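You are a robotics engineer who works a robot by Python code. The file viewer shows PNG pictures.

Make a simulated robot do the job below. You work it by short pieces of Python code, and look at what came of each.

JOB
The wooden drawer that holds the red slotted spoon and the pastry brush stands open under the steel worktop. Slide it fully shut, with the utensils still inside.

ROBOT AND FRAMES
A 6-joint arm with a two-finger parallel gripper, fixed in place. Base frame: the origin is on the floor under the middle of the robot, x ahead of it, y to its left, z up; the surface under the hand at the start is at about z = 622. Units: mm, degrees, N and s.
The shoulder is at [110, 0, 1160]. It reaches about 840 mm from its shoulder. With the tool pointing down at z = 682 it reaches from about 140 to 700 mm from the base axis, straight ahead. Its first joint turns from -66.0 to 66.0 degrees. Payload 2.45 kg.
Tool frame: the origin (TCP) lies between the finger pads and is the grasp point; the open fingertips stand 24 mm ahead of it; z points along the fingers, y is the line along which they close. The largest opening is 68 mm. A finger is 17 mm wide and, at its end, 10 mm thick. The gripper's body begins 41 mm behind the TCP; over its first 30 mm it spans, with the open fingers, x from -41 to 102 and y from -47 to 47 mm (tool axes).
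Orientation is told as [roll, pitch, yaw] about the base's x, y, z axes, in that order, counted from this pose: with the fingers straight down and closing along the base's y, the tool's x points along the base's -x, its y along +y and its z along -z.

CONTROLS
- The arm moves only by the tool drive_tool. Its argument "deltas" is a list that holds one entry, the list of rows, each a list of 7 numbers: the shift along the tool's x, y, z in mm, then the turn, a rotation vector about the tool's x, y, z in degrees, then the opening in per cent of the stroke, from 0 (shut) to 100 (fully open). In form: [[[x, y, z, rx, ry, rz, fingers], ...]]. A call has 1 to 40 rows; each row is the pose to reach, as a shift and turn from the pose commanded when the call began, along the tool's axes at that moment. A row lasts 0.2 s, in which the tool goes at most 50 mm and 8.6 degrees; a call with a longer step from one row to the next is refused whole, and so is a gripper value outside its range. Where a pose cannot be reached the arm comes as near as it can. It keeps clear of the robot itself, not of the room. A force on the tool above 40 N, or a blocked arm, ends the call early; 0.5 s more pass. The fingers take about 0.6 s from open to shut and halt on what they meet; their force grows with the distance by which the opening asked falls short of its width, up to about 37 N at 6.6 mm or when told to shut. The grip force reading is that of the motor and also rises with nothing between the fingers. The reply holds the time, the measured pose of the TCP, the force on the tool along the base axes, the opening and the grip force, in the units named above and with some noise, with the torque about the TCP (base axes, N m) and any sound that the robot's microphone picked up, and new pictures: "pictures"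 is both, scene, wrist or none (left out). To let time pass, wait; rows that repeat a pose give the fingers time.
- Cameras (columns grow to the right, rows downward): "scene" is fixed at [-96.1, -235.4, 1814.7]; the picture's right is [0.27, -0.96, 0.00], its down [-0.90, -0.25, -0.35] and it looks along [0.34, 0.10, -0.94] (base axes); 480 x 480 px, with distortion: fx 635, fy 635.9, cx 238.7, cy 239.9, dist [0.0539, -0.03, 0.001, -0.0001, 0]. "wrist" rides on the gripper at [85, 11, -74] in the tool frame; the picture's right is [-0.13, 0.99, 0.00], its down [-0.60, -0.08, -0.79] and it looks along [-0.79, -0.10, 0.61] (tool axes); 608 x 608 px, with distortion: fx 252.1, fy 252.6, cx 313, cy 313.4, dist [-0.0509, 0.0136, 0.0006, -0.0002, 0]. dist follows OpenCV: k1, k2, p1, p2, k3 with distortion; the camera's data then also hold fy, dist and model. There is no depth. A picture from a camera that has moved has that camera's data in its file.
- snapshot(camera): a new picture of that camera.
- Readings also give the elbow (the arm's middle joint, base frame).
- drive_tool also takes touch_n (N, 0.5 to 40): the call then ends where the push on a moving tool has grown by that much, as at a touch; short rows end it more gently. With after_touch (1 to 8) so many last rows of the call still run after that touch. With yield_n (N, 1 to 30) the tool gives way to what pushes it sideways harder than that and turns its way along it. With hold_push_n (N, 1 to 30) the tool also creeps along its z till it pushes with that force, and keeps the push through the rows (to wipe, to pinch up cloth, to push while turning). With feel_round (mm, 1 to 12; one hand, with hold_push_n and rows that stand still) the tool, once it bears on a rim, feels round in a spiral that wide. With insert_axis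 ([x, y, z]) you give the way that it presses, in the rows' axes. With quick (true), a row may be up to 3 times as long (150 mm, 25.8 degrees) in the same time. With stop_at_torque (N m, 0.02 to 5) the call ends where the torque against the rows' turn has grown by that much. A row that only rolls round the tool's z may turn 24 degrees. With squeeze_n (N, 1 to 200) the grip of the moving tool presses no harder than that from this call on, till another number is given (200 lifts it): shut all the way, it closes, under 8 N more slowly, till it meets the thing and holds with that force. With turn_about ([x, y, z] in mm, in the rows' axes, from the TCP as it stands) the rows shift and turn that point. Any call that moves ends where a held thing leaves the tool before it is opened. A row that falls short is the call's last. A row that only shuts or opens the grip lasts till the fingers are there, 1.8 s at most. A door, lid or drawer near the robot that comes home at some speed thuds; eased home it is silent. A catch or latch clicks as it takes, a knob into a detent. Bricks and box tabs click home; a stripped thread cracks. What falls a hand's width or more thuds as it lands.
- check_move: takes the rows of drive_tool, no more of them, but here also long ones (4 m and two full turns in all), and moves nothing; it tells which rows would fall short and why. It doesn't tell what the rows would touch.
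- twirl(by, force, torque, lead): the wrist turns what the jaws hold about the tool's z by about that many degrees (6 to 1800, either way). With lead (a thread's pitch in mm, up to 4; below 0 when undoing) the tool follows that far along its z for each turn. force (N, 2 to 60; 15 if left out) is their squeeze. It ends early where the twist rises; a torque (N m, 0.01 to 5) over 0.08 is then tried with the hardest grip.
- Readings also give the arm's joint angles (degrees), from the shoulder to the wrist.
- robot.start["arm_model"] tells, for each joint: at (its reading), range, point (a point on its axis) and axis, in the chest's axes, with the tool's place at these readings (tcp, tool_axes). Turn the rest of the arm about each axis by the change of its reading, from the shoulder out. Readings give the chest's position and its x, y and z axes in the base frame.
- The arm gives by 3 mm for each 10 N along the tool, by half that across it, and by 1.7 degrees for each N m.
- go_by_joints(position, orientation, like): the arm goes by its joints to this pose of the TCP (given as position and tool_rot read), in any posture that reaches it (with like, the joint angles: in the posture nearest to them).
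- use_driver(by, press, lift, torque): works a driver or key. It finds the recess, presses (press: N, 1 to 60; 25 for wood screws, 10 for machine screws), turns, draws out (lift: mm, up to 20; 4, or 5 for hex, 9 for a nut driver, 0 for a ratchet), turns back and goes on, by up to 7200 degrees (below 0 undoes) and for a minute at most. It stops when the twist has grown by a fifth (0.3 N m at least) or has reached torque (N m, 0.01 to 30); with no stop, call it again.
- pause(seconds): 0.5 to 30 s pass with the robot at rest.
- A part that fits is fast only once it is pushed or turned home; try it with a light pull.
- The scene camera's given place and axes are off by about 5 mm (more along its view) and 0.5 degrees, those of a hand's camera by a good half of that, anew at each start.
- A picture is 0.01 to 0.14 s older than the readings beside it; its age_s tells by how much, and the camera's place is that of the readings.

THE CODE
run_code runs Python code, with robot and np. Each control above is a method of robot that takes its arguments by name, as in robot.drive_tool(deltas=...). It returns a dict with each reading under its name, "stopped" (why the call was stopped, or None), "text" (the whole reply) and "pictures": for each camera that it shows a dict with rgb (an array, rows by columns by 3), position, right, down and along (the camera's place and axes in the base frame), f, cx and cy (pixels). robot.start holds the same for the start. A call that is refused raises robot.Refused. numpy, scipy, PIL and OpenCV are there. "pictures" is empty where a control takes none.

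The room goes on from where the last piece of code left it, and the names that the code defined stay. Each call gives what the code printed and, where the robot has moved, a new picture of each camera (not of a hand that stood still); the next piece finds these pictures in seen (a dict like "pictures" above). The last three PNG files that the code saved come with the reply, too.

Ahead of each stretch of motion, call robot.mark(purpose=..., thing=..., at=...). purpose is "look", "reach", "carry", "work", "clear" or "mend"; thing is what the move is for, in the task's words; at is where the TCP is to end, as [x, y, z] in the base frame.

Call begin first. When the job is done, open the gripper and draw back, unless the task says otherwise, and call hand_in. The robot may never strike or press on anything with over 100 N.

Request:
begin()

```text
The code runs in /workdir/runs/start0.
t: 0.0
position: [364.2, -239.5, 879.0]
tool_rot: [0.0, 0.0, 0.0]
force: [0.4, 0.6, 0.3]
ft_torque: [-0.03, -0.02, 0.0]
grip_width: 68.2
gripper_force: 0.2
joint angles: [43.2, 41.2, 0.0, 123.4, 0.0, 15.4, -43.2]
elbow: [277.0, -160.4, 1381.1]
chest position: [109.6, 0.9, 1160.4]
chest axes: [[1.0, 0.0, 0.0], [0.0, 1.0, 0.0], [0.0, 0.0, 1.0]]
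at 0 s; pictures: scene, wrist
```

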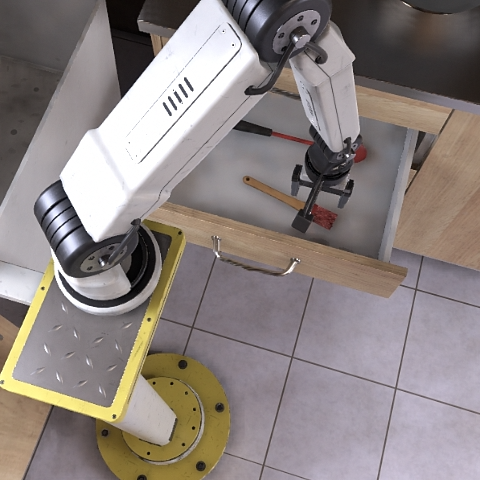

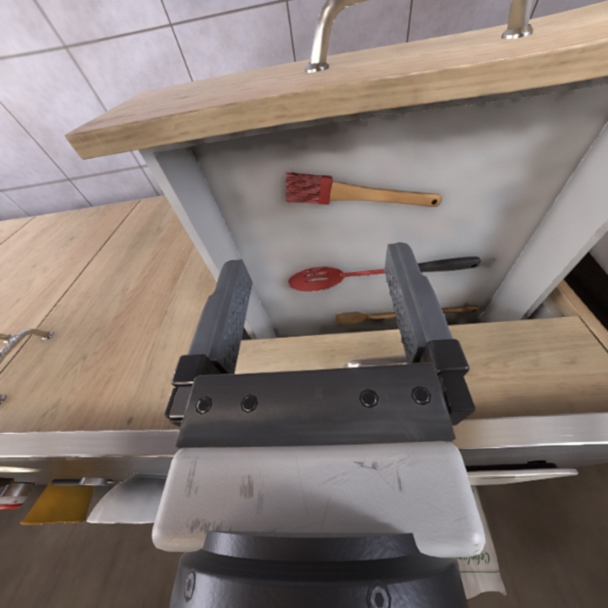

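```python
import cv2, json
from PIL import Image
st=robot.start
print(st.keys())
print(st['arm_model'])
for k,p in st['pictures'].items():
    print(k,{a:b for a,b in p.items() if a!='rgb'})
    Image.fromarray(p['rgb']).resize((1440,1440),Image.BICUBIC).save(k+'_big.png')
```

```text
dict_keys(['stopped', 'text', 't', 'position', 'tool_rot', 'force', 'ft_torque', 'grip_width', 'gripper_force', 'joint angles', 'elbow', 'chest position', 'chest axes', 'pictures', 'arm_model'])
{'at': [43.21, 41.19, 0.0, 123.4, -0.02, 15.41, -43.19], 'range': [[-64.0, 64.0], [-18.0, 155.0], [0.0, 0.0], [2.0, 147.0], [-164.0, 164.0], [-115.0, 115.0], [-172.0, 172.0]], 'point': [[0.0, 0.0, -118.0], [0.0, 0.0, 0.0], [45.6, -42.9, 71.5], [167.8, -157.6, 219.5], [209.2, -196.5, 121.3], [254.4, -239.0, -103.7], [254.4, -239.0, -169.7]], 'axis': [[0.0, 0.0, -1.0], [0.6847, 0.7288, 0.0], [0.0, 0.0, 0.0], [0.6847, 0.7288, 0.0], [0.1936, -0.1819, -0.9641], [0.6844, 0.7291, -0.0001], [-0.0002, 0.0, -1.0]], 'slides': [False, False, False, False, False, False, False], 'tcp': [254.3, -239.0, -280.7], 'tool_axes': [[-1.0, -0.0001, 0.0002], [-0.0001, 1.0, 0.0], [-0.0002, 0.0, -1.0]]}
scene {'position': array([ -96.1, -235.4, 1814.7]), 'right': array([ 0.2724, -0.9622,  0.    ]), 'down': array([-0.8998, -0.2547, -0.3544]), 'along': array([ 0.341 ,  0.0965, -0.9351]), 'f': 635.0, 'cx': 238.7, 'cy': 239.9, 'fy': 635.9, 'dist': array([ 0.0539, -0.03  ,  0.001 , -0.0001,  0.    ]), 'model': 'radial', 'age_s': 0.038}
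wrist {'position': array([ 277.9, -229. ,  952.7]), 'right': array([ 1.292e-01,  9.916e-01, -6.000e-04]), 'down': array([ 0.6039, -0.0783,  0.7932]), 'along': array([ 0.7865, -0.1029, -0.6089]), 'f': 252.1, 'cx': 313.0, 'cy': 313.4, 'fy': 252.6, 'dist': array([-0.0509,  0.0136,  0.0006, -0.0002,  0.    ]), 'model': 'radial', 'age_s': 0.035}
at 0 s; pictures: scene_big.png, wrist_big.png
```

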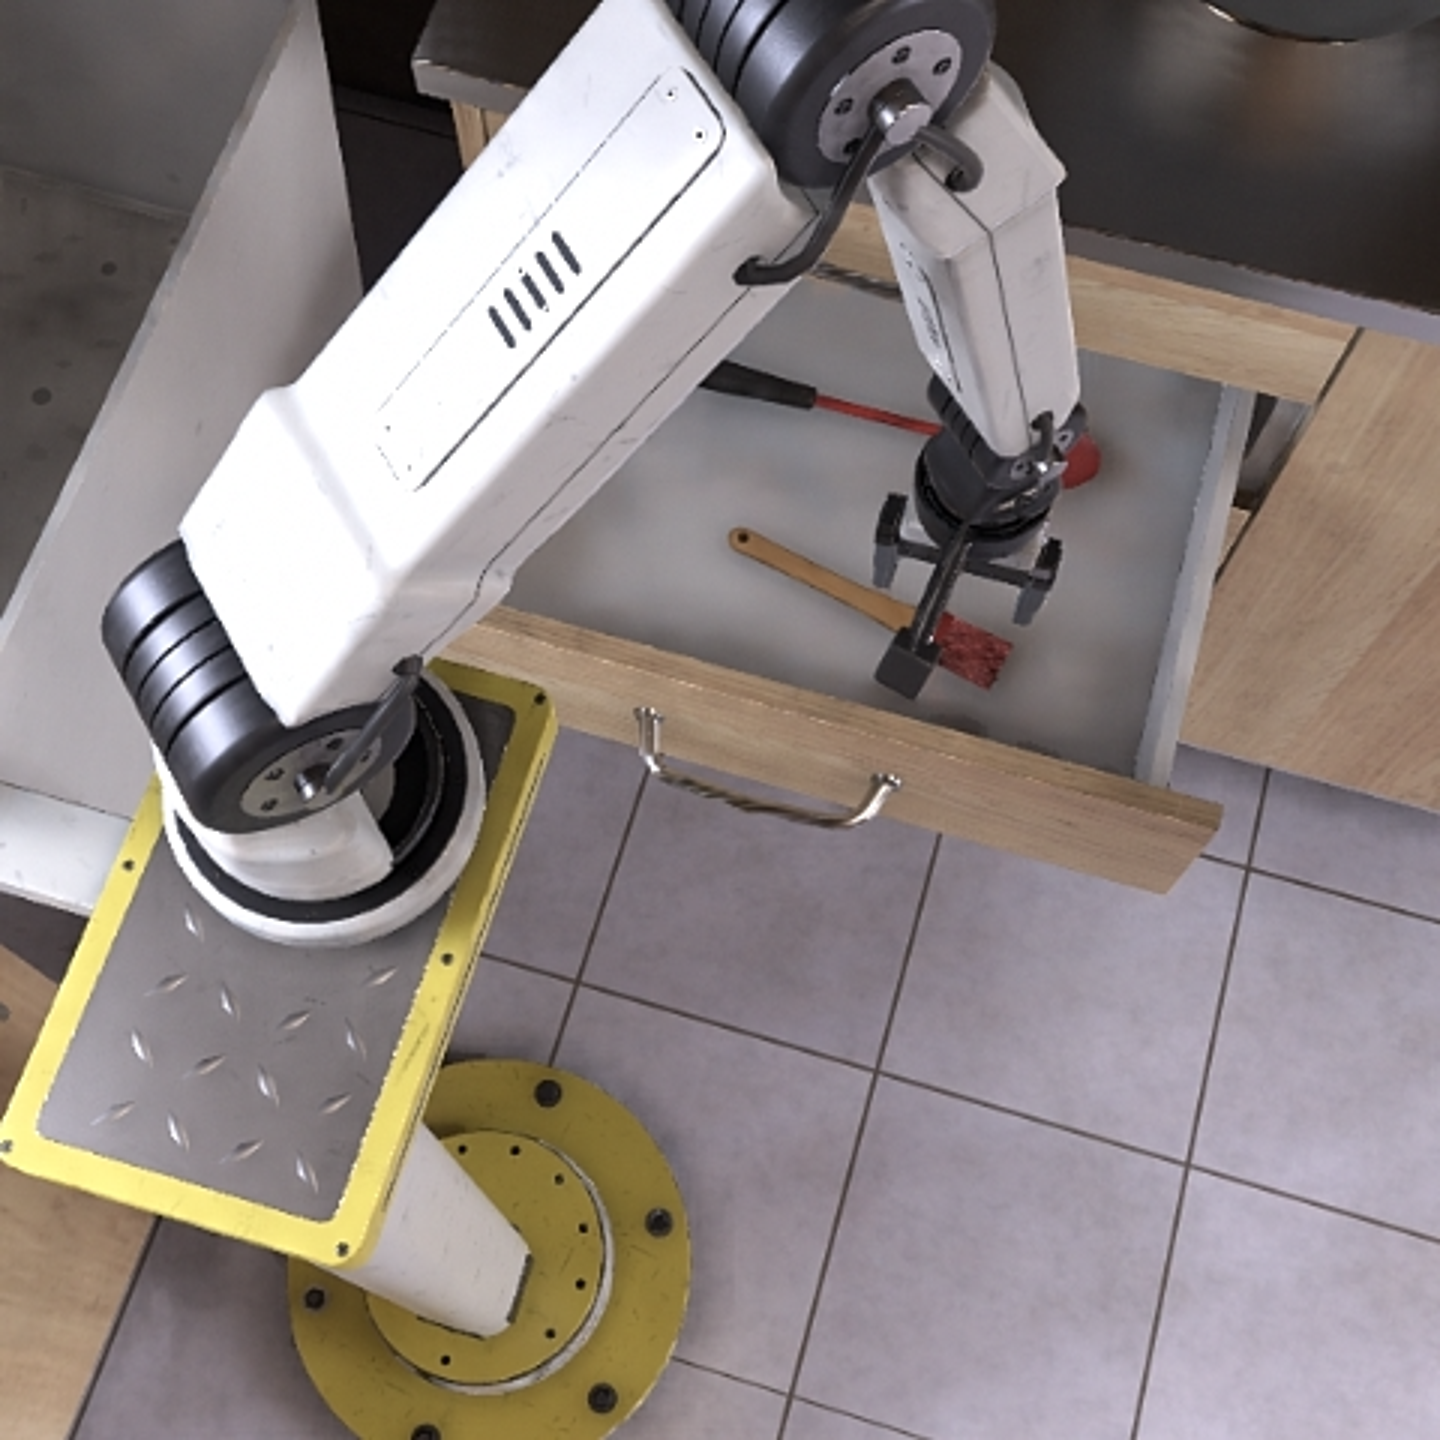

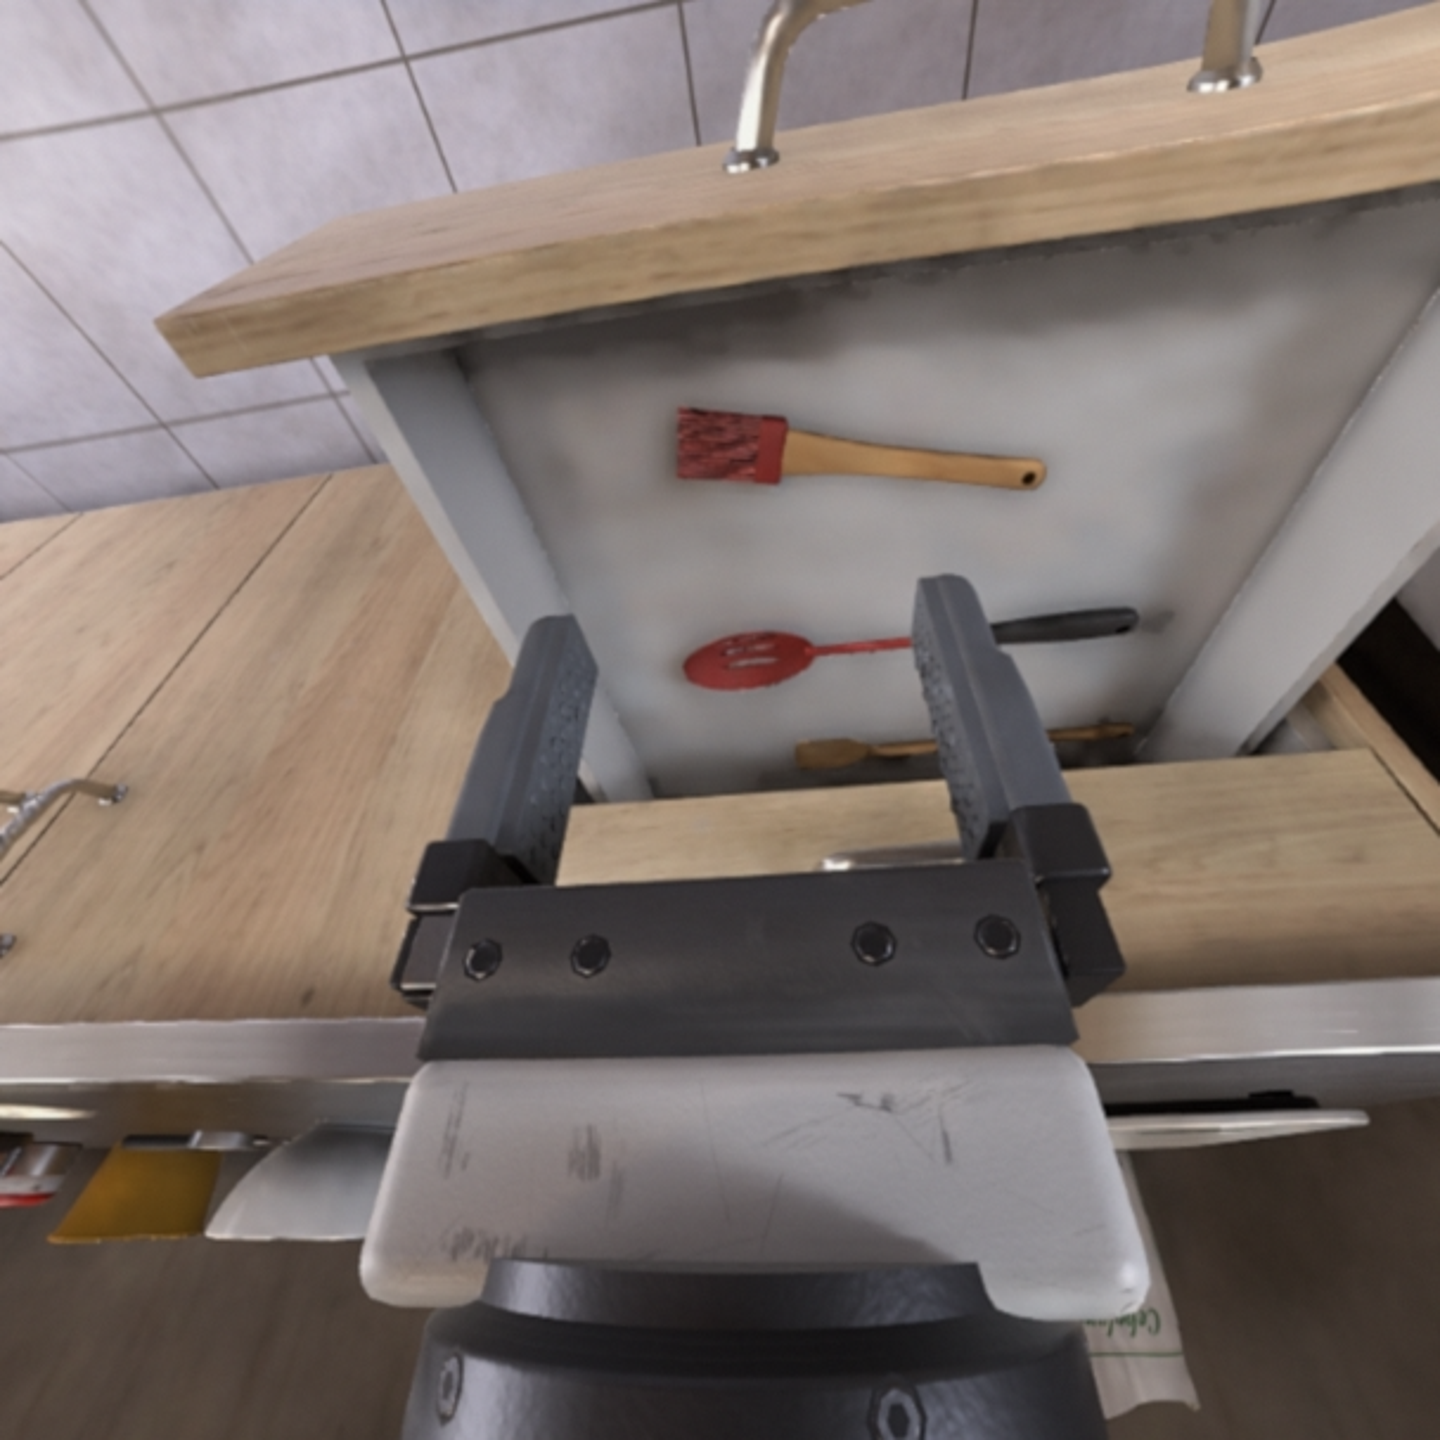

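```python
def ray(p,uv):
    K=np.array([[p['f'],0,p['cx']],[0,p['fy'],p['cy']],[0,0,1]])
    n=cv2.undistortPointsIter(np.array([[uv]],float),K,np.array(p['dist']),None,None,(3,100,1e-9))[0,0]
    d=p['right']*n[0]+p['down']*n[1]+p['along']
    return np.array(p['position']),d/np.linalg.norm(d)
def tri(*rs):
    A=np.zeros((3,3));b=np.zeros(3)
    for o,d in rs:
        M=np.eye(3)-np.outer(d,d);A+=M;b+=M@o
    x=np.linalg.solve(A,b)
    return x,[float(np.linalg.norm(np.cross(x-o,d))) for o,d in rs]
def proj(p,X):
    X=np.atleast_2d(X)-p['position']
    c=np.stack([X@p['right'],X@p['down'],X@p['along']],1)
    K=np.array([[p['f'],0,p['cx']],[0,p['fy'],p['cy']],[0,0,1]])
    return cv2.projectPoints(c,np.zeros(3),np.zeros(3),K,np.array(p['dist']))[0][:,0]
def onplane(r,ax,v):
    o,d=r;return o+d*(v-o[ax])/d[ax]
S=st['pictures']['scene'];W=st['pictures']['wrist']
sb=lambda u,v:ray(S,((u+.5)/3-.5,(v+.5)/3-.5))
wb=lambda u,v:ray(W,((u+.5)*608/1440-.5,(v+.5)*608/1440-.5))
np.set_printoptions(precision=1,suppress=True)
for n,a,b in [('footR',(886,783),(750,160)),('footL',(648,714),(1224,77)),('topouter',(1219,826),(155,320)),('topinner',(1223,804),(196,377)),('botouter',(1166,894),(340,215)),('hole',(742,539),(1029,478)),('updrawer corner',(1314,404),(572,806)),('brushcorner',(990,689),(679,408)),('side top',(1137,780),(367,360))]:
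    print(n,*tri(sb(*a),wb(*b)))
Image.fromarray(S['rgb'][200:320,140:420]).resize((1680,720),Image.BICUBIC).save('a.png')
Image.fromarray(S['rgb'][50:200,250:480]).resize((1380,900),Image.BICUBIC).save('b.png')
```

```text
footR [ 314.7 -231.4  656.5] [0.42812863272473684, 0.4281286327248088]
footL [314.1 -73.2 665.7] [1.1747342567857648, 1.1747342567857952]
topouter [ 316.5 -428.7  728.9] [0.3903672497906932, 0.39036724979062926]
topinner [ 332.1 -428.8  729.2] [1.0455053036289226, 1.0455053036289852]
botouter [ 315.6 -429.5  583.9] [0.0643556576214384, 0.06435565762147785]
hole [463.2 -94.6 642.3] [0.34164129477048805, 0.34164129477045574]
updrawer corner [ 640.  -424.3  709.5] [18.06459901728635, 18.064599017286504]
brushcorner [ 420.5 -283.8  599.7] [0.16857480957668183, 0.16857480957672108]
side top [ 342.4 -379.8  705.8] [1.1975303644119006, 1.1975303644120379]
at 0 s; pictures: a.png, b.png
```

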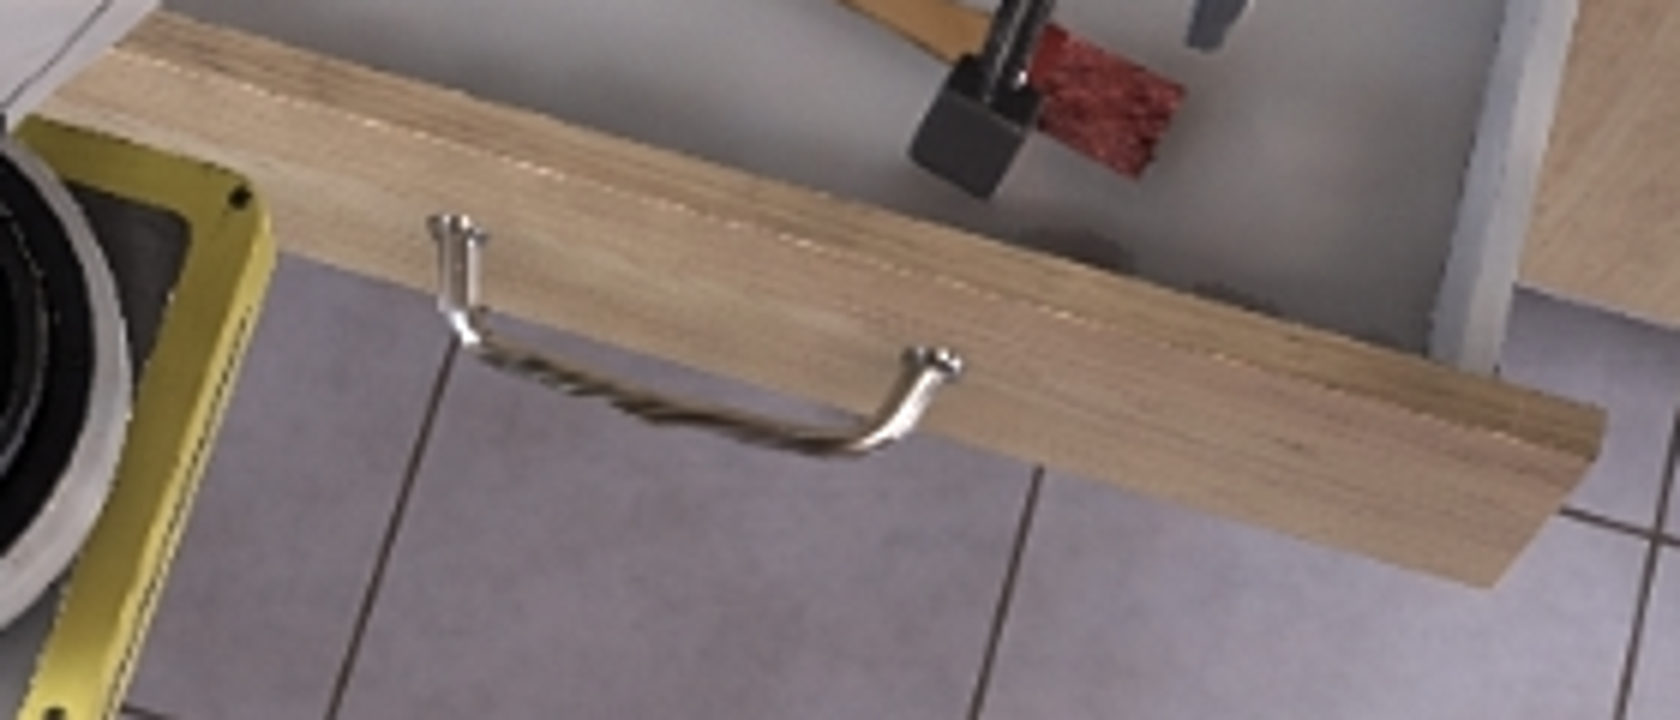

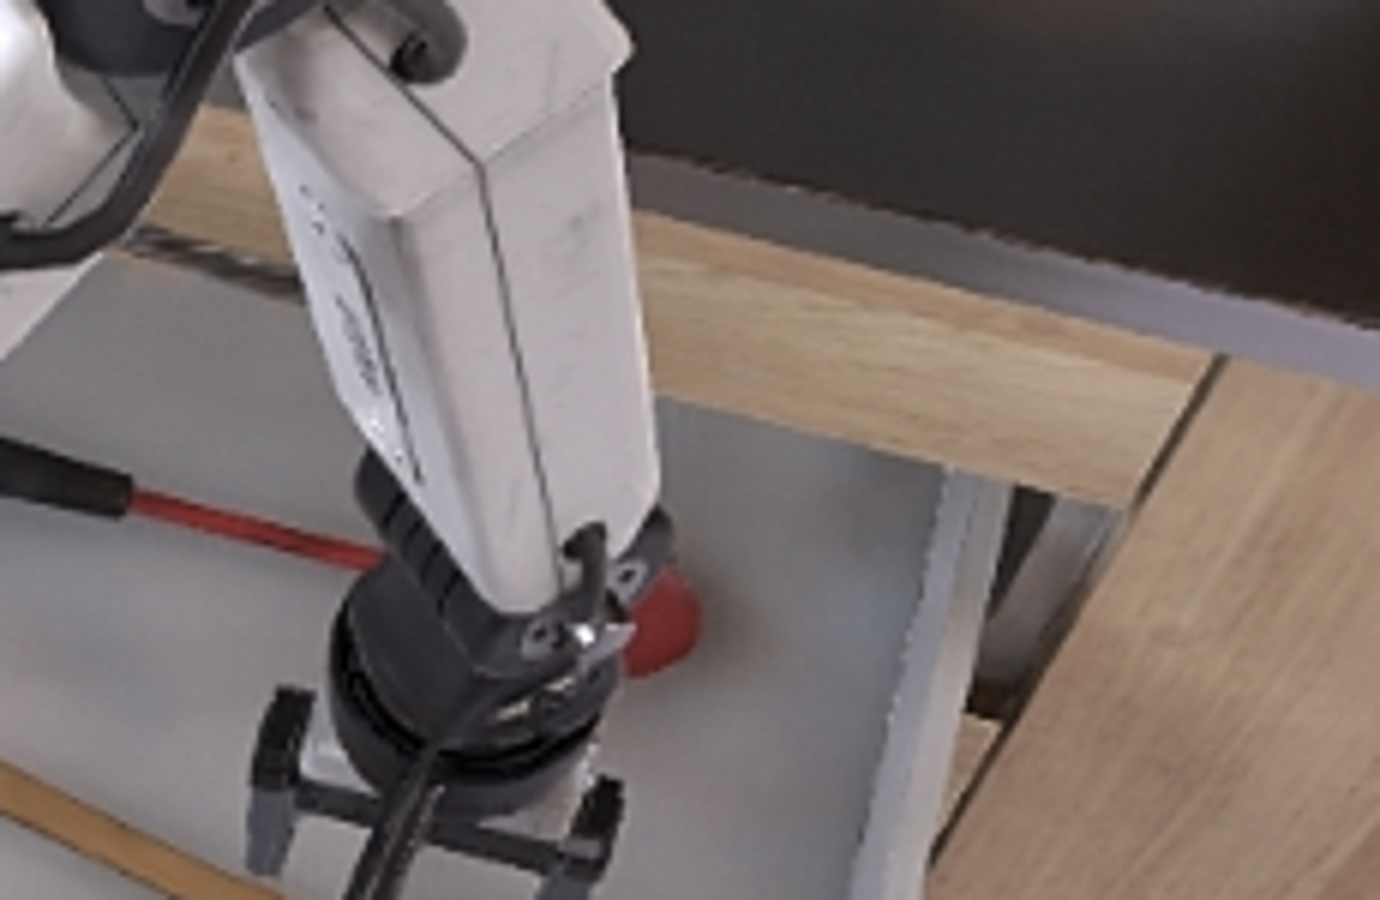

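```python
sc=lambda u,v:ray(S,(250+(u+.5)/6-.5,50+(v+.5)/6-.5))
sa=lambda u,v:ray(S,(140+(u+.5)/6-.5,200+(v+.5)/6-.5))
print('upper drawer bottom edge')
for uv in [(1128,511),(660,395),(110,250)]: print(onplane(sc(*uv),2,732))
for uv in [(572,806),(940,780),(1366,748)]: print('w',onplane(wb(*uv),2,732))
print('front top outer')
for uv in [(110,48),(800,243),(1598,458)]: print(onplane(sa(*uv),2,729))
for uv in [(155,320),(800,205),(1430,95)]: print('w',onplane(wb(*uv),2,729))
print('handle')
for uv in [(457,225),(470,340),(660,405),(850,447),(935,360)]: print(onplane(sa(*uv),2,657))
print('side')
for uv in [(1137,780),(1225,385)]: print(onplane(sb(*uv),2,706))
for x in (590,600,610,620):
    print(x,'worktop',onplane(sc(640,152),0,x),onplane(sc(640,208),0,x),onplane(wb(300,1080),0,x),onplane(wb(300,1020),0,x))
print('upper handle',onplane(sc(200,255),2,805),onplane(wb(835,862),2,805))
```

```text
upper drawer bottom edge
[ 612.5 -434.5  732. ]
[ 614.5 -280.8  732. ]
[619.5 -93.5 732. ]
w [ 620. -395.  732.]
w [ 619.8 -141.1  732. ]
w [619.  128.9 732. ]
front top outer
[320.7  38.9 729. ]
[ 316.5 -183.6  729. ]
[ 315.1 -429.   729. ]
w [ 316.1 -428.4  729. ]
w [ 317.1 -217.4  729. ]
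w [316.5 -54.3 729. ]
handle
[319.5 -71.2 657. ]
[282.7 -86.5 657. ]
[ 278.2 -151.2  657. ]
[ 281.1 -213.1  657. ]
[ 316.9 -232.1  657. ]
side
[ 341.1 -379.5  706. ]
[ 629.  -380.4  706. ]
590 worktop [ 590.  -251.9  886.7] [ 590.  -256.5  861.1] [ 590.  -501.8  908.8] [ 590.  -516.1  879.3]
600 worktop [ 600.  -252.2  873.2] [ 600.  -256.8  847.2] [ 600.  -510.6  907.4] [ 600.  -525.3  877. ]
610 worktop [ 610.  -252.4  859.7] [ 610.  -257.1  833.3] [ 610.  -519.3  906. ] [ 610.  -534.5  874.6]
620 worktop [ 620.  -252.6  846.2] [ 620.  -257.4  819.4] [ 620.  -528.   904.6] [ 620.  -543.7  872.3]
upper handle [ 577.  -130.4  805. ] [ 581.8 -217.1  805. ]
at 0 s; pictures: none, as the robot has not moved
```

```python
from scipy.spatial.transform import Rotation as Rot
R0=np.diag([-1.,1,-1])
def Rof(rpy): return Rot.from_euler('xyz',rpy,degrees=True).as_matrix()@R0
def rows_from(p0,Rc,poses):
    return [[*map(float,Rc.T@(np.array(p)-p0)),*map(float,Rot.from_matrix(Rc.T@R).as_rotvec(degrees=True)),float(g)] for p,R,g in poses]
p0=np.array(st['position']);Rc=Rof(st['tool_rot'])
P=[p0,np.array([285,-180,865.]),np.array([240,-152,815.]),np.array([241,-152,655.])]
N=15;appr=[]
for i in range(1,N+1):
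    u=i/N;s=u*u*(3-2*u)
    p=(1-s)**3*P[0]+3*(1-s)**2*s*P[1]+3*(1-s)*s*s*P[2]+s**3*P[3]
    appr.append((p,Rof([0,-12*s,0]),max(0,100-i*12.5)))
print(np.array([a[0] for a in appr]))
rows=rows_from(p0,Rc,appr)
push=[(np.array([x,-152,655.]),Rof([0,-t,0]),0) for x,t in [(265,12),(340,18),(420,24),(500,30),(575,32)]]
print(robot.check_move(deltas=[rows_from(p0,Rc,appr+push)])['text'])
for z in (1000,1040):
    print([onplane(sb(*uv),2,z) for uv in [(555,690),(365,1268),(0,1150)]])
```

```text
[[ 361.2 -237.2  878.4]
 [ 352.9 -231.   876.7]
 [ 340.6 -222.   873.4]
 [ 325.7 -211.1  867.9]
 [ 309.7 -199.5  859.6]
 [ 293.8 -188.2  847.6]
 [ 279.1 -178.   831.5]
 [ 266.5 -169.3  810.9]
 [ 256.5 -162.6  786.3]
 [ 249.3 -157.7  758.6]
 [ 244.7 -154.6  729.4]
 [ 242.2 -152.9  701.4]
 [ 241.2 -152.2  677.6]
 [ 241.  -152.   661.1]
 [ 241.  -152.   655. ]]
would fall short: row 5, 6, 7, 8, 9, 10, 11, 12, 13, 14, 15, 16, 17, 18, 19, 20 (row 5: the arm can't take that pose from this posture; short by 5.0 mm and 0.0 degrees; another posture of the arm reaches the last pose)
[array([ 195.2,  -75.5, 1000. ]), array([ -68.9,  -77.6, 1000. ]), array([ -64.7,   84.8, 1000. ])]
[array([ 180.9,  -83.3, 1040. ]), array([ -70.2,  -85.4, 1040. ]), array([ -66.3,   69.1, 1040. ])]
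at 0 s; pictures: scene, wrist
```

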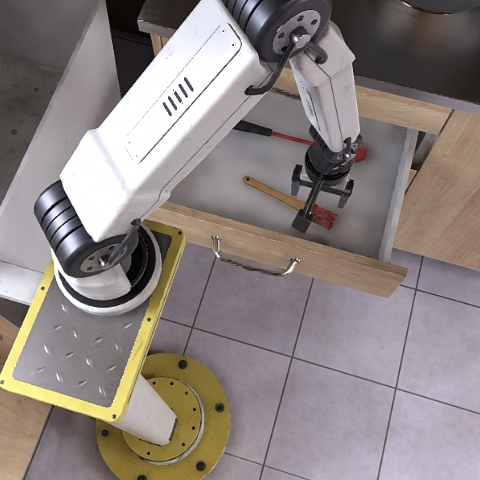

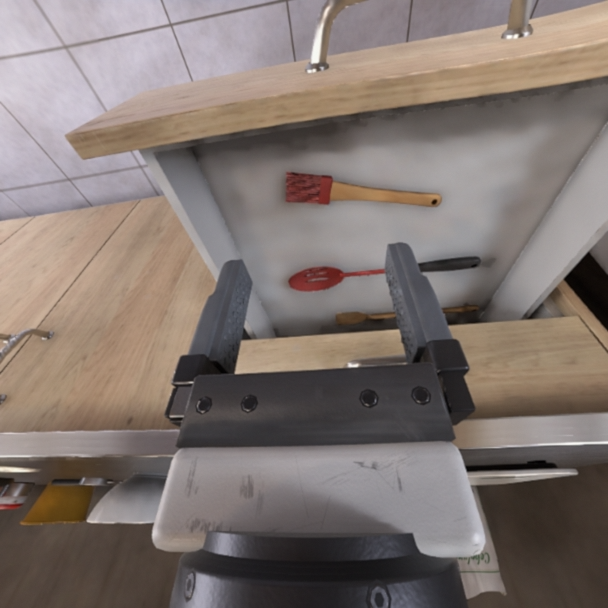

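```python
from scipy.optimize import least_squares
M=st['arm_model'];ch=np.array(st['chest position'])
idx=[0,1,3,4,5,6]
def fk(q):
    T=np.eye(4);pts=[]
    for j,a in zip(idx,q):
        pts.append((T@np.r_[M['point'][j],1])[:3]+ch)
        ax=np.array(M['axis'][j]);ax/=np.linalg.norm(ax)
        R=Rot.from_rotvec(ax*np.radians(a-M['at'][j])).as_matrix()
        A=np.eye(4);A[:3,:3]=R;A[:3,3]=np.array(M['point'][j])-R@M['point'][j]
        T=T@A
    return (T@np.r_[M['tcp'],1])[:3]+ch,T[:3,:3]@np.array(M['tool_axes']).T,np.array(pts)
def ik(p,R,q0):
    def f(q):
        a,b,_=fk(q);return np.r_[a-p,200*Rot.from_matrix(b@R.T).as_rotvec()]
    return least_squares(f,q0).x
q0=np.array(M['at'])[idx]
q=q0
for p,R,g in appr+push:
    q=ik(p,R,q);print(p,q)
```

```text
[ 361.2 -237.2  878.4] [ 43.5  41.2 123.9   0.4  14.7 -43.9]
[ 352.9 -231.   876.7] [ 43.8  40.8 126.    1.8  12.7 -45.6]
[ 340.6 -222.   873.4] [ 44.4  40.5 129.    5.2   9.6 -49.6]
[ 325.7 -211.1  867.9] [ 45.3  40.7 132.4  15.4   5.7 -60.6]
[ 309.7 -199.5  859.6] [  46.4   41.7  135.7   78.     2.3 -124.4]
[ 293.8 -188.2  847.6] [  47.8   44.   138.3  149.     6.1 -196.9]
[ 279.1 -178.   831.5] [  49.5   47.9  140.   160.1   12.1 -209.9]
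[ 266.5 -169.3  810.9] [  51.2   53.2  140.3  163.5   18.4 -215.4]
[ 256.5 -162.6  786.3] [  53.    59.6  139.1  164.7   24.2 -218.8]
[ 249.3 -157.7  758.6] [  54.7   66.5  136.5  164.9   29.  -221.1]
[ 244.7 -154.6  729.4] [  56.    73.1  132.8  164.6   32.4 -222.5]
[ 242.2 -152.9  701.4] [  57.1   79.   128.6  163.9   34.5 -223.3]
[ 241.2 -152.2  677.6] [  57.7   83.6  124.6  163.3   35.5 -223.5]
[ 241.  -152.   661.1] [  58.1   86.7  121.6  162.7   35.9 -223.4]
[ 241. -152.  655.] [  58.2   87.8  120.5  162.5   36.  -223.4]
[ 265. -152.  655.] [  52.2   86.8  119.1  163.2   34.5 -217.6]
[ 340. -152.  655.] [  41.    85.4  113.6  159.1   34.6 -202.2]
[ 420. -152.  655.] [  32.7   85.   105.5  156.5   33.4 -190.4]
[ 500. -152.  655.] [  26.9   86.3   95.   154.2   31.2 -181.2]
[ 575. -152.  655.] [  22.4   88.7   81.9  149.7   23.5 -171. ]
at 0 s; pictures: none, as the robot has not moved
```

```python
ss=lambda u:(lambda v:v*v*(3-2*v))(np.clip(u,0,1))
appr=[]
for i in range(1,N+1):
    u=i/N;s=ss(u)
    p=(1-s)**3*P[0]+3*(1-s)**2*s*P[1]+3*(1-s)*s*s*P[2]+s**3*P[3]
    appr.append((p,Rof([0,-10*ss((i-7)/8),0]),max(0,100-i*12.5)))
push=[(np.array([x,-152,655.]),Rof([0,-t,0]),0) for x,t in [(265,10),(340,16),(420,23),(500,30),(540,33),(585,33)]]
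q=q0
for p,R,g in appr+push:
    q=ik(p,R,q);print(p,q,fk(q)[2][4])
print(robot.check_move(deltas=[rows_from(p0,Rc,appr+push)])['text'])
```

```text
[ 361.2 -237.2  878.4] [ 43.4  41.2 123.8   0.   14.9 -43.4] [ 361.3 -237.2 1055.4]
[ 352.9 -231.   876.7] [ 43.6  40.9 125.8   0.   13.3 -43.6] [ 353.  -231.  1053.7]
[ 340.6 -222.   873.4] [ 44.   40.7 128.5   0.   10.9 -44. ] [ 340.7 -222.  1050.4]
[ 325.7 -211.1  867.9] [ 44.4  40.9 131.5   0.    7.6 -44.4] [ 325.8 -211.1 1044.9]
[ 309.7 -199.5  859.6] [ 45.   41.9 134.5   0.    3.6 -45.1] [ 309.8 -199.5 1036.6]
[ 293.8 -188.2  847.6] [ 45.7  44.  136.9  -0.1  -0.9 -45.7] [ 293.9 -188.2 1024.6]
[ 279.1 -178.   831.5] [ 46.5  47.6 138.3  -0.   -5.9 -46.5] [ 279.2 -178.  1008.5]
[ 266.5 -169.3  810.9] [ 47.6  52.6 138.6  -1.6 -11.5 -46. ] [ 265.3 -169.3  987.9]
[ 256.5 -162.6  786.3] [ 49.   58.7 137.7  -3.9 -17.4 -45.2] [ 251.8 -162.6  963.2]
[ 249.3 -157.7  758.6] [ 50.7  65.4 135.4  -6.3 -22.9 -44.8] [ 239.6 -157.7  935.3]
[ 244.7 -154.6  729.4] [ 52.4  72.1 132.1  -8.6 -27.4 -44.6] [ 229.3 -154.6  905.8]
[ 242.2 -152.9  701.4] [ 54.   78.1 128.1 -10.9 -30.7 -44.5] [ 221.2 -152.9  877.2]
[ 241.2 -152.2  677.6] [ 55.4  83.  124.3 -12.9 -32.8 -44.2] [ 215.3 -152.2  852.6]
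[ 241.  -152.   661.1] [ 56.3  86.2 121.5 -14.4 -33.9 -43.9] [ 211.6 -152.   835.6]
[ 241. -152.  655.] [ 56.6  87.4 120.4 -14.9 -34.3 -43.8] [ 210.3 -152.   829.3]
[ 265. -152.  655.] [ 50.8  86.4 118.9 -14.5 -32.5 -38. ] [ 234.3 -152.   829.3]
[ 340. -152.  655.] [ 40.1  84.9 113.4 -19.5 -32.2 -22.3] [ 291.3 -152.   825.2]
[ 420. -152.  655.] [ 32.4  84.8 105.4 -23.2 -32.  -10.3] [ 350.9 -152.   818. ]
[ 500. -152.  655.] [ 26.9  86.3  95.  -25.8 -31.2  -1.2] [ 411.6 -152.   808.3]
[ 540. -152.  655.] [ 24.6  87.7  88.7 -27.1 -29.8   2.9] [ 443.7 -152.   803.5]
[ 585. -152.  655.] [ 22.   89.3  80.  -30.8 -23.4  10. ] [ 488.7 -152.   803.5]
every row is in reach
at 0 s; pictures: scene, wrist
```

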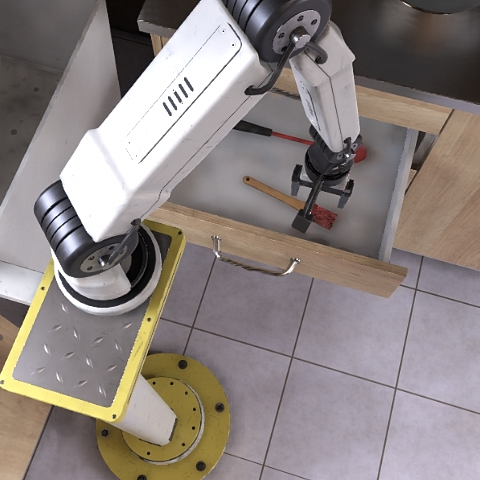

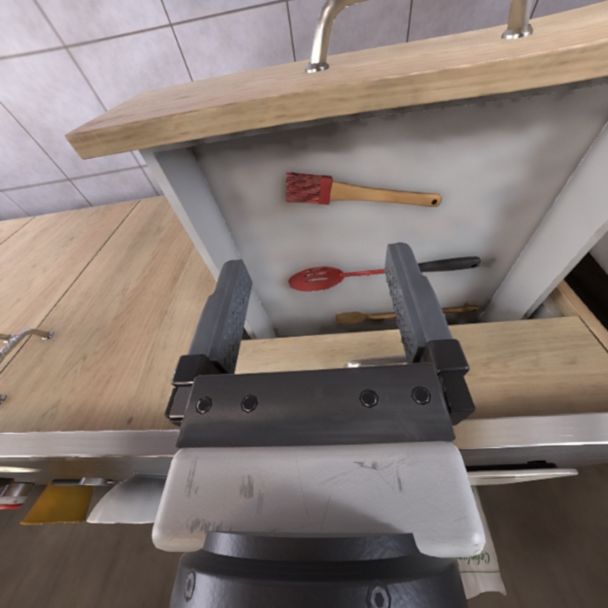

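```python
robot.mark(purpose="reach",thing="handle of the open wooden drawer",at=[241,-152,655])
r=robot.drive_tool(deltas=[rows_from(p0,Rc,appr)])
print(r['text'])
pc,Rc=appr[-1][0],appr[-1][1]
```

```text
t: 3.4
position: [240.4, -151.0, 653.8]
tool_rot: [0.0, -10.1, 0.0]
force: [0.4, 0.5, 0.0]
ft_torque: [-0.01, 0.0, 0.02]
grip_width: 0.0
gripper_force: 28.7
joint angles: [56.7, 87.2, 0.0, 120.7, -15.1, -34.3, -43.8]
elbow: [286.6, -264.1, 1149.3]
joints allow a turn about the tool's z of: [210.0, -120.0]
chest position: [109.6, 0.9, 1160.4]
chest axes: [[1.0, 0.0, 0.0], [0.0, 1.0, 0.0], [0.0, 0.0, 1.0]]
at 3 s; pictures: scene, wrist
```

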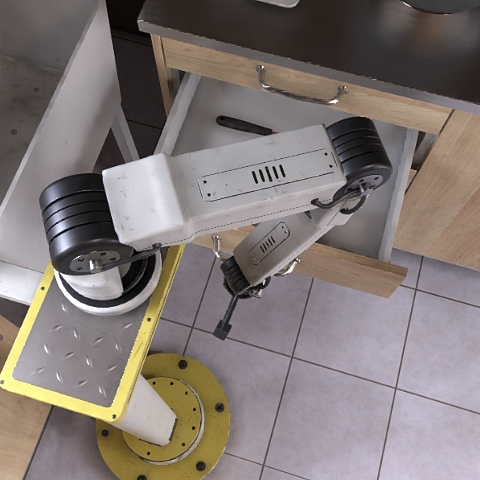

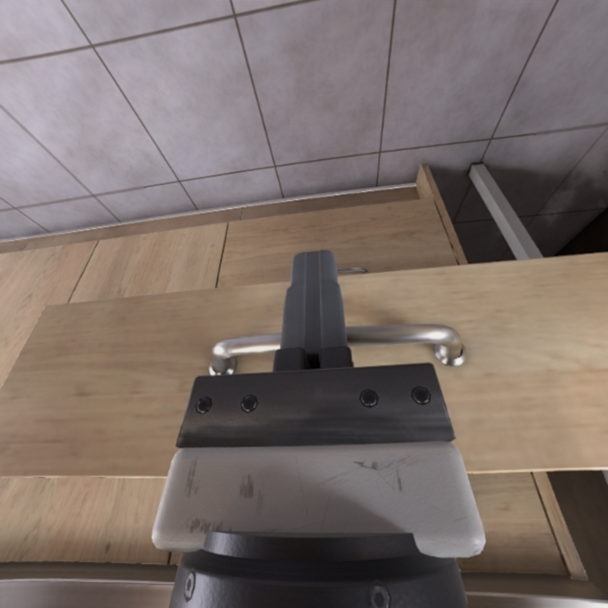

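```python
S1=seen['scene'];W1=seen['wrist']
print('footR',tri(ray(W1,(222,368)),wb(750,160),sb(886,783)))
print('footL',tri(ray(W1,(450,353)),wb(1224,77),sb(648,714)))
print('botouter',tri(ray(W1,(47,305)),wb(340,215),sb(1166,894)))
for uv in [(260,344),(380,334)]: print('bar',onplane(ray(W1,uv),0,278),onplane(ray(W1,uv),2,657))
print('upper handle',[onplane(ray(S1,uv),2,805) for uv in [(261,68),(343,90),(298,96)]])
print('upper bottom',[onplane(ray(S1,uv),2,732) for uv in [(166,66),(438,134)]])
Image.fromarray(S1['rgb'][0:200,120:480]).resize((1440,800),Image.BICUBIC).save('a.png')
Image.fromarray(W1['rgb']).resize((1216,1216),Image.BICUBIC).save('b.png')
```

```text
footR (array([ 313.7, -230.6,  662.6]), [1.7821948576565578, 0.344337953115008, 1.6453166420289211])
footL (array([314.6, -71.3, 662.3]), [1.7029469996756266, 1.2834951634191332, 1.955606903118584])
botouter (array([ 315.7, -427.2,  588.9]), [2.553828328681133, 0.7923767393973499, 2.2286423312893726])
bar [ 278.  -188.8  660.6] [ 287.2 -192.   657. ]
bar [ 278.  -119.7  659.6] [ 284.3 -118.6  657. ]
upper handle [array([617.1, -77.3, 805. ]), array([ 611.5, -236.7,  805. ]), array([ 576.4, -159.4,  805. ])]
upper bottom [array([620.7, 120.5, 732. ]), array([ 614.4, -435. ,  732. ])]
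at 3 s; pictures: a.png, b.png
```

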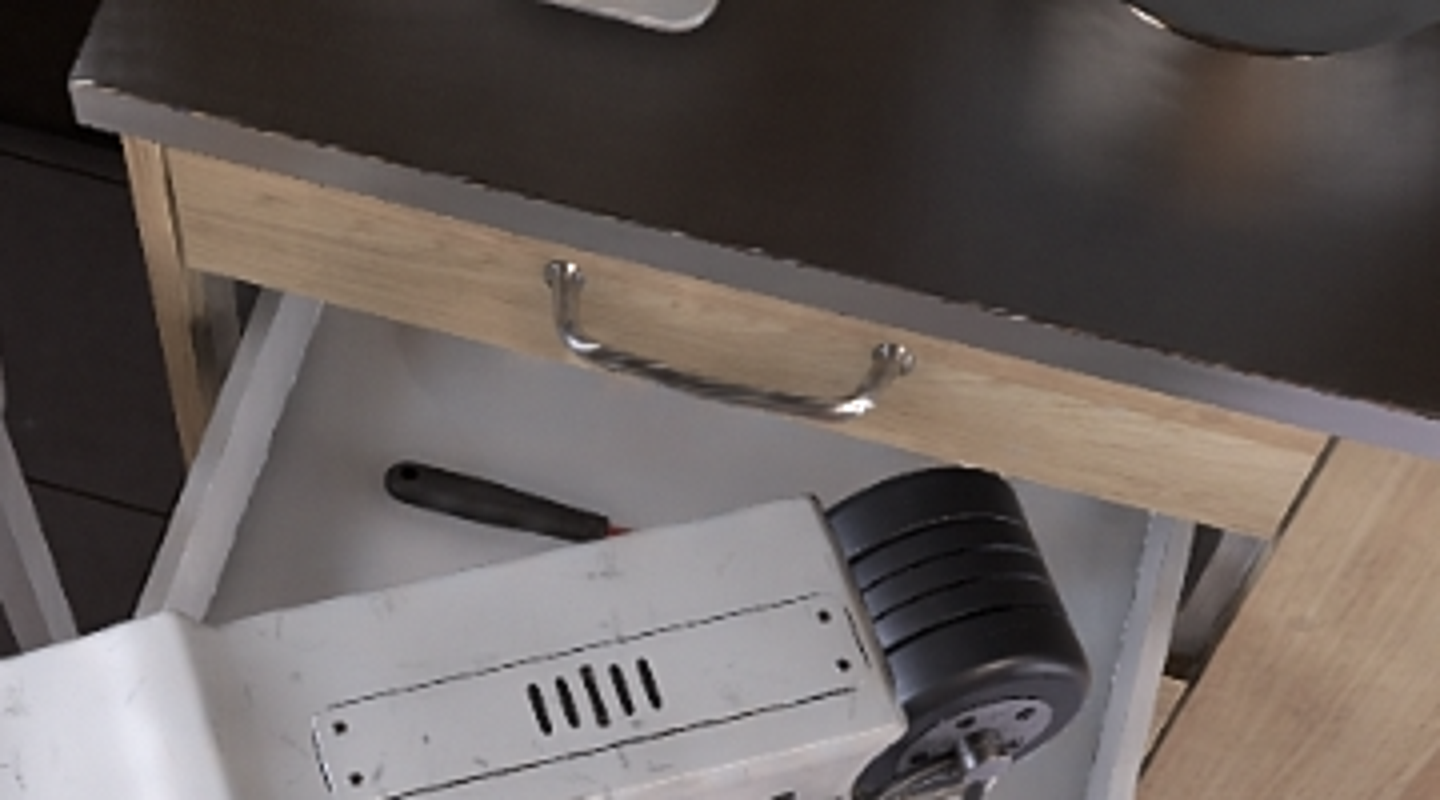

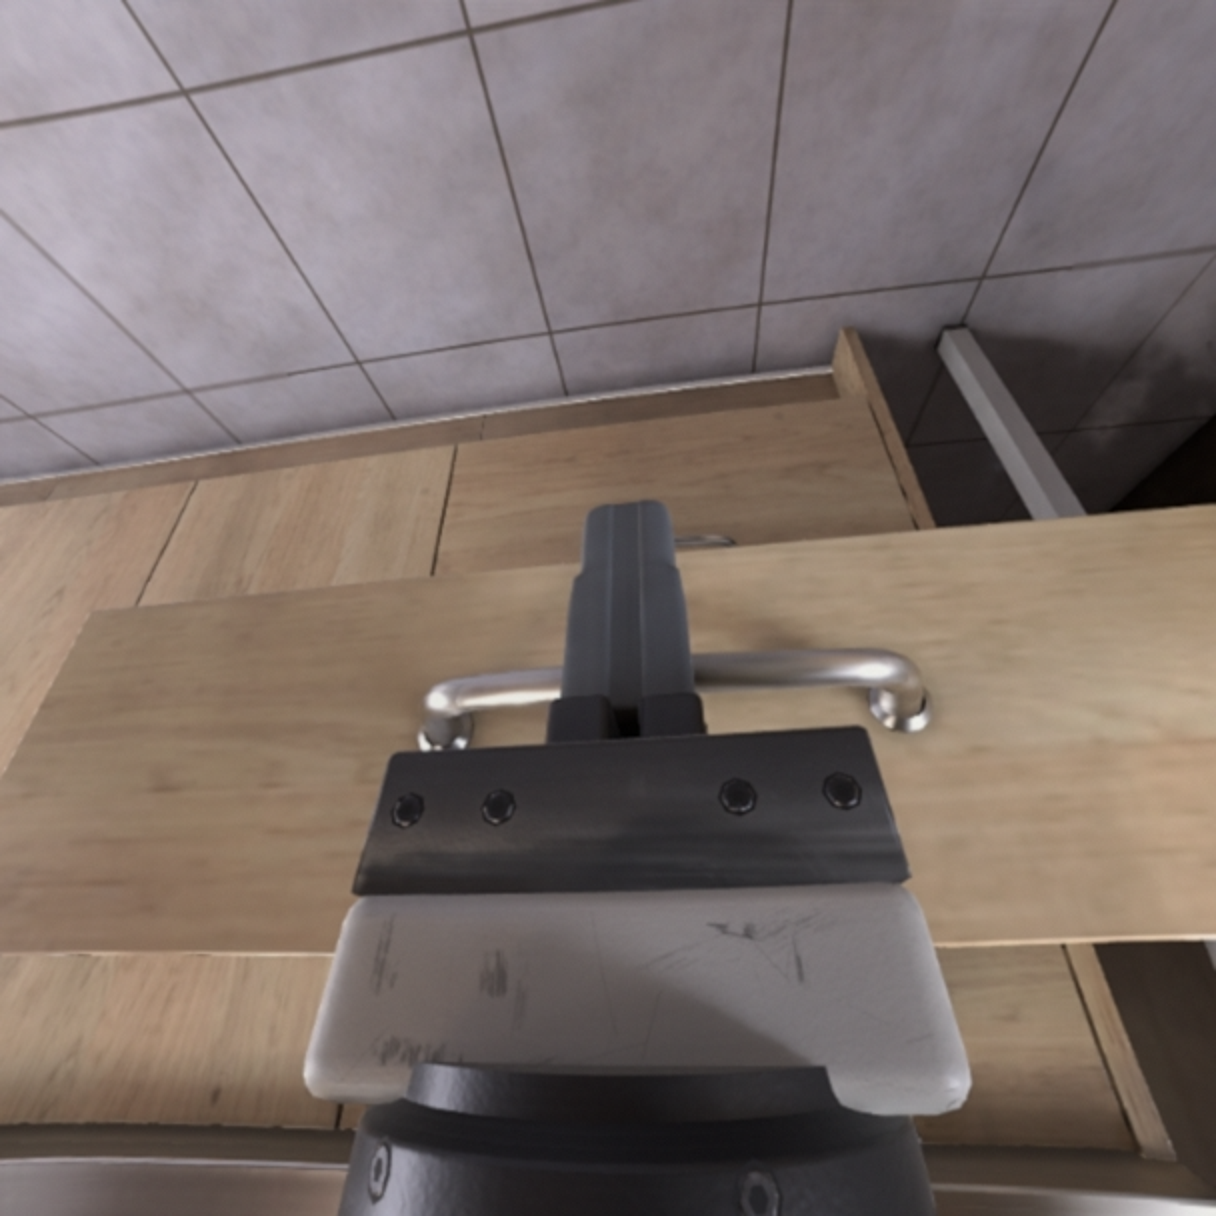

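```python
steps=np.array([3,5,6,6,6,8,11,14]+[16]*12+[15,13,10,6,4],float)
xs=241+np.cumsum(steps);print(xs)
push=[(np.array([x,-152,655.]),Rof([0,-(10+22*np.clip((x-262)/(530-262),0,1)),0]),0) for x in xs]
robot.mark(purpose="work",thing="wooden drawer, slide it shut",at=[564,-152,655])
r=robot.drive_tool(deltas=[rows_from(pc,Rc,push)])
print(r['text'],r['stopped'])
pc,Rc=push[-1][0],push[-1][1]
```

```text
[244. 249. 255. 261. 267. 275. 286. 300. 316. 332. 348. 364. 380. 396.
 412. 428. 444. 460. 476. 492. 507. 520. 530. 536. 540.]
t: 8.8
position: [538.6, -152.3, 655.0]
tool_rot: [0.1, -31.6, -0.1]
force: [-4.6, -1.2, -2.8]
ft_torque: [-0.02, 0.0, 0.02]
grip_width: 0.0
gripper_force: 28.7
joint angles: [24.3, 87.5, 0.0, 88.6, -27.3, -28.2, 3.5]
elbow: [401.4, -130.6, 1144.7]
joints allow a turn about the tool's z of: [170.0, -170.0]
chest position: [109.6, 0.9, 1160.4]
chest axes: [[1.0, 0.0, 0.0], [0.0, 1.0, 0.0], [0.0, 0.0, 1.0]] None
at 9 s; pictures: scene, wrist
```

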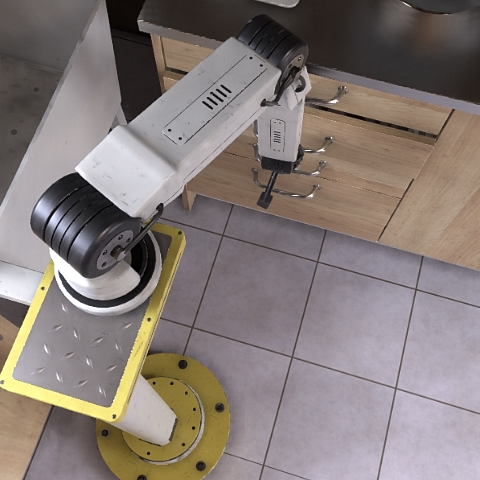

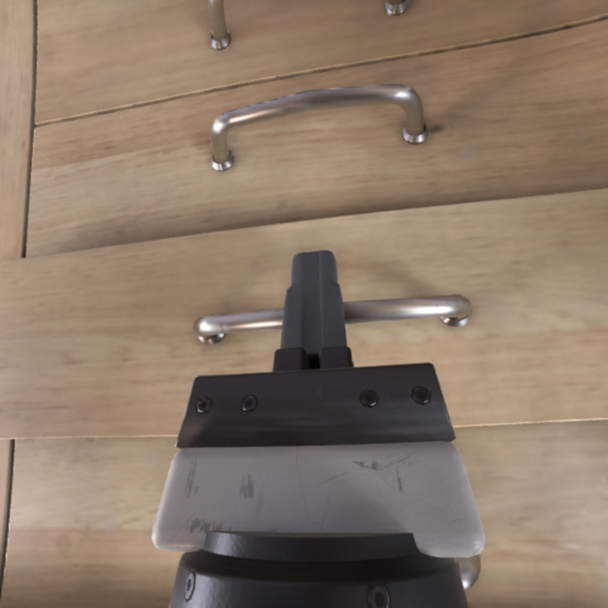

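```python
xs=540+np.cumsum([3,4,4,3,2]+[1.5]*16)
fin=[(np.array([x,-152,655.]),Rc,0) for x in xs]
robot.mark(purpose="work",thing="wooden drawer, ease it fully shut",at=[566,-152,655])
r=robot.drive_tool(deltas=[rows_from(pc,Rc,fin)],touch_n=9)
print(r['text'],r['stopped'])
```

```text
t: 12.2
position: [561.2, -151.9, 654.4]
tool_rot: [0.2, -31.2, -0.3]
force: [-1.2, 0.0, -0.7]
ft_torque: [-0.01, 0.02, -0.04]
grip_width: 0.0
gripper_force: 28.4
joint angles: [22.8, 88.0, 0.0, 84.4, -29.2, -24.4, 7.5]
elbow: [400.6, -122.8, 1145.3]
joints allow a turn about the tool's z of: [160.0, -180.0]
chest position: [109.6, 0.9, 1160.4]
chest axes: [[1.0, 0.0, 0.0], [0.0, 1.0, 0.0], [0.0, 0.0, 1.0]]
heard: click
stopped in row 14: the force on the tool changed by as much as was asked; the commanded pose now lies on the row's line, as far along as the tool got stopped in row 14: the force on the tool changed by as much as was asked; the commanded pose now lies on the row's line, as far along as the tool got
at 12 s; pictures: scene, wrist
```

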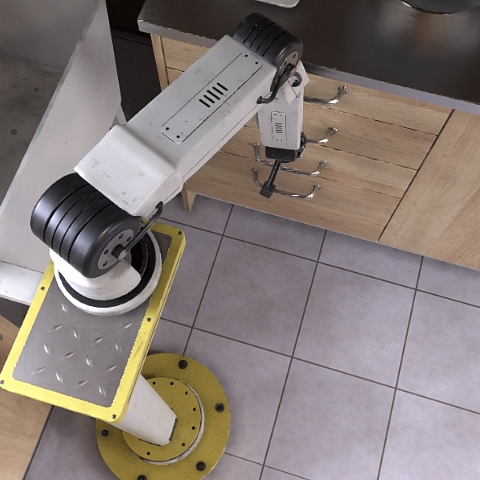

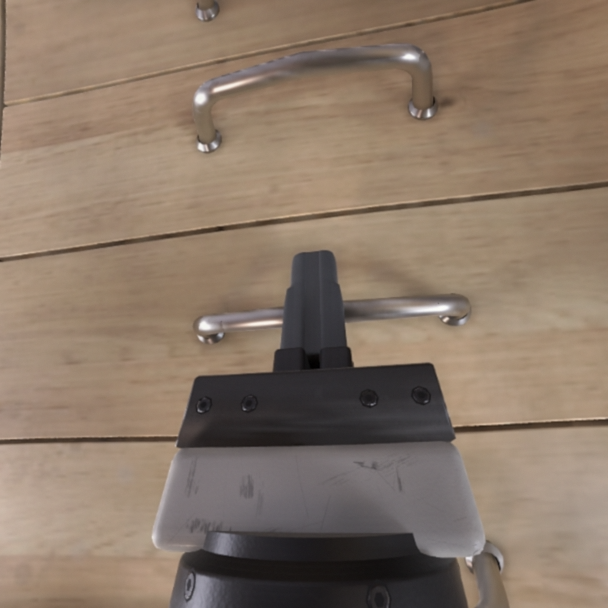

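```python
S2=seen['scene'];W2=seen['wrist']
Image.fromarray(S2['rgb'][70:250,280:480]).resize((1400,1260),Image.BICUBIC).save('a.png')
for uv in [(222,368),(450,353)]: print('before',onplane(ray(W1,uv),2,661))
for uv in [(210,335),(454,316)]: print('now',onplane(ray(W2,uv),2,661))
```

```text
before [ 321.1 -232.4  661. ]
before [318.2 -67.9 661. ]
now [ 662.5 -255.1  661. ]
now [655.3 -50.5 661. ]
at 12 s; pictures: a.png
```

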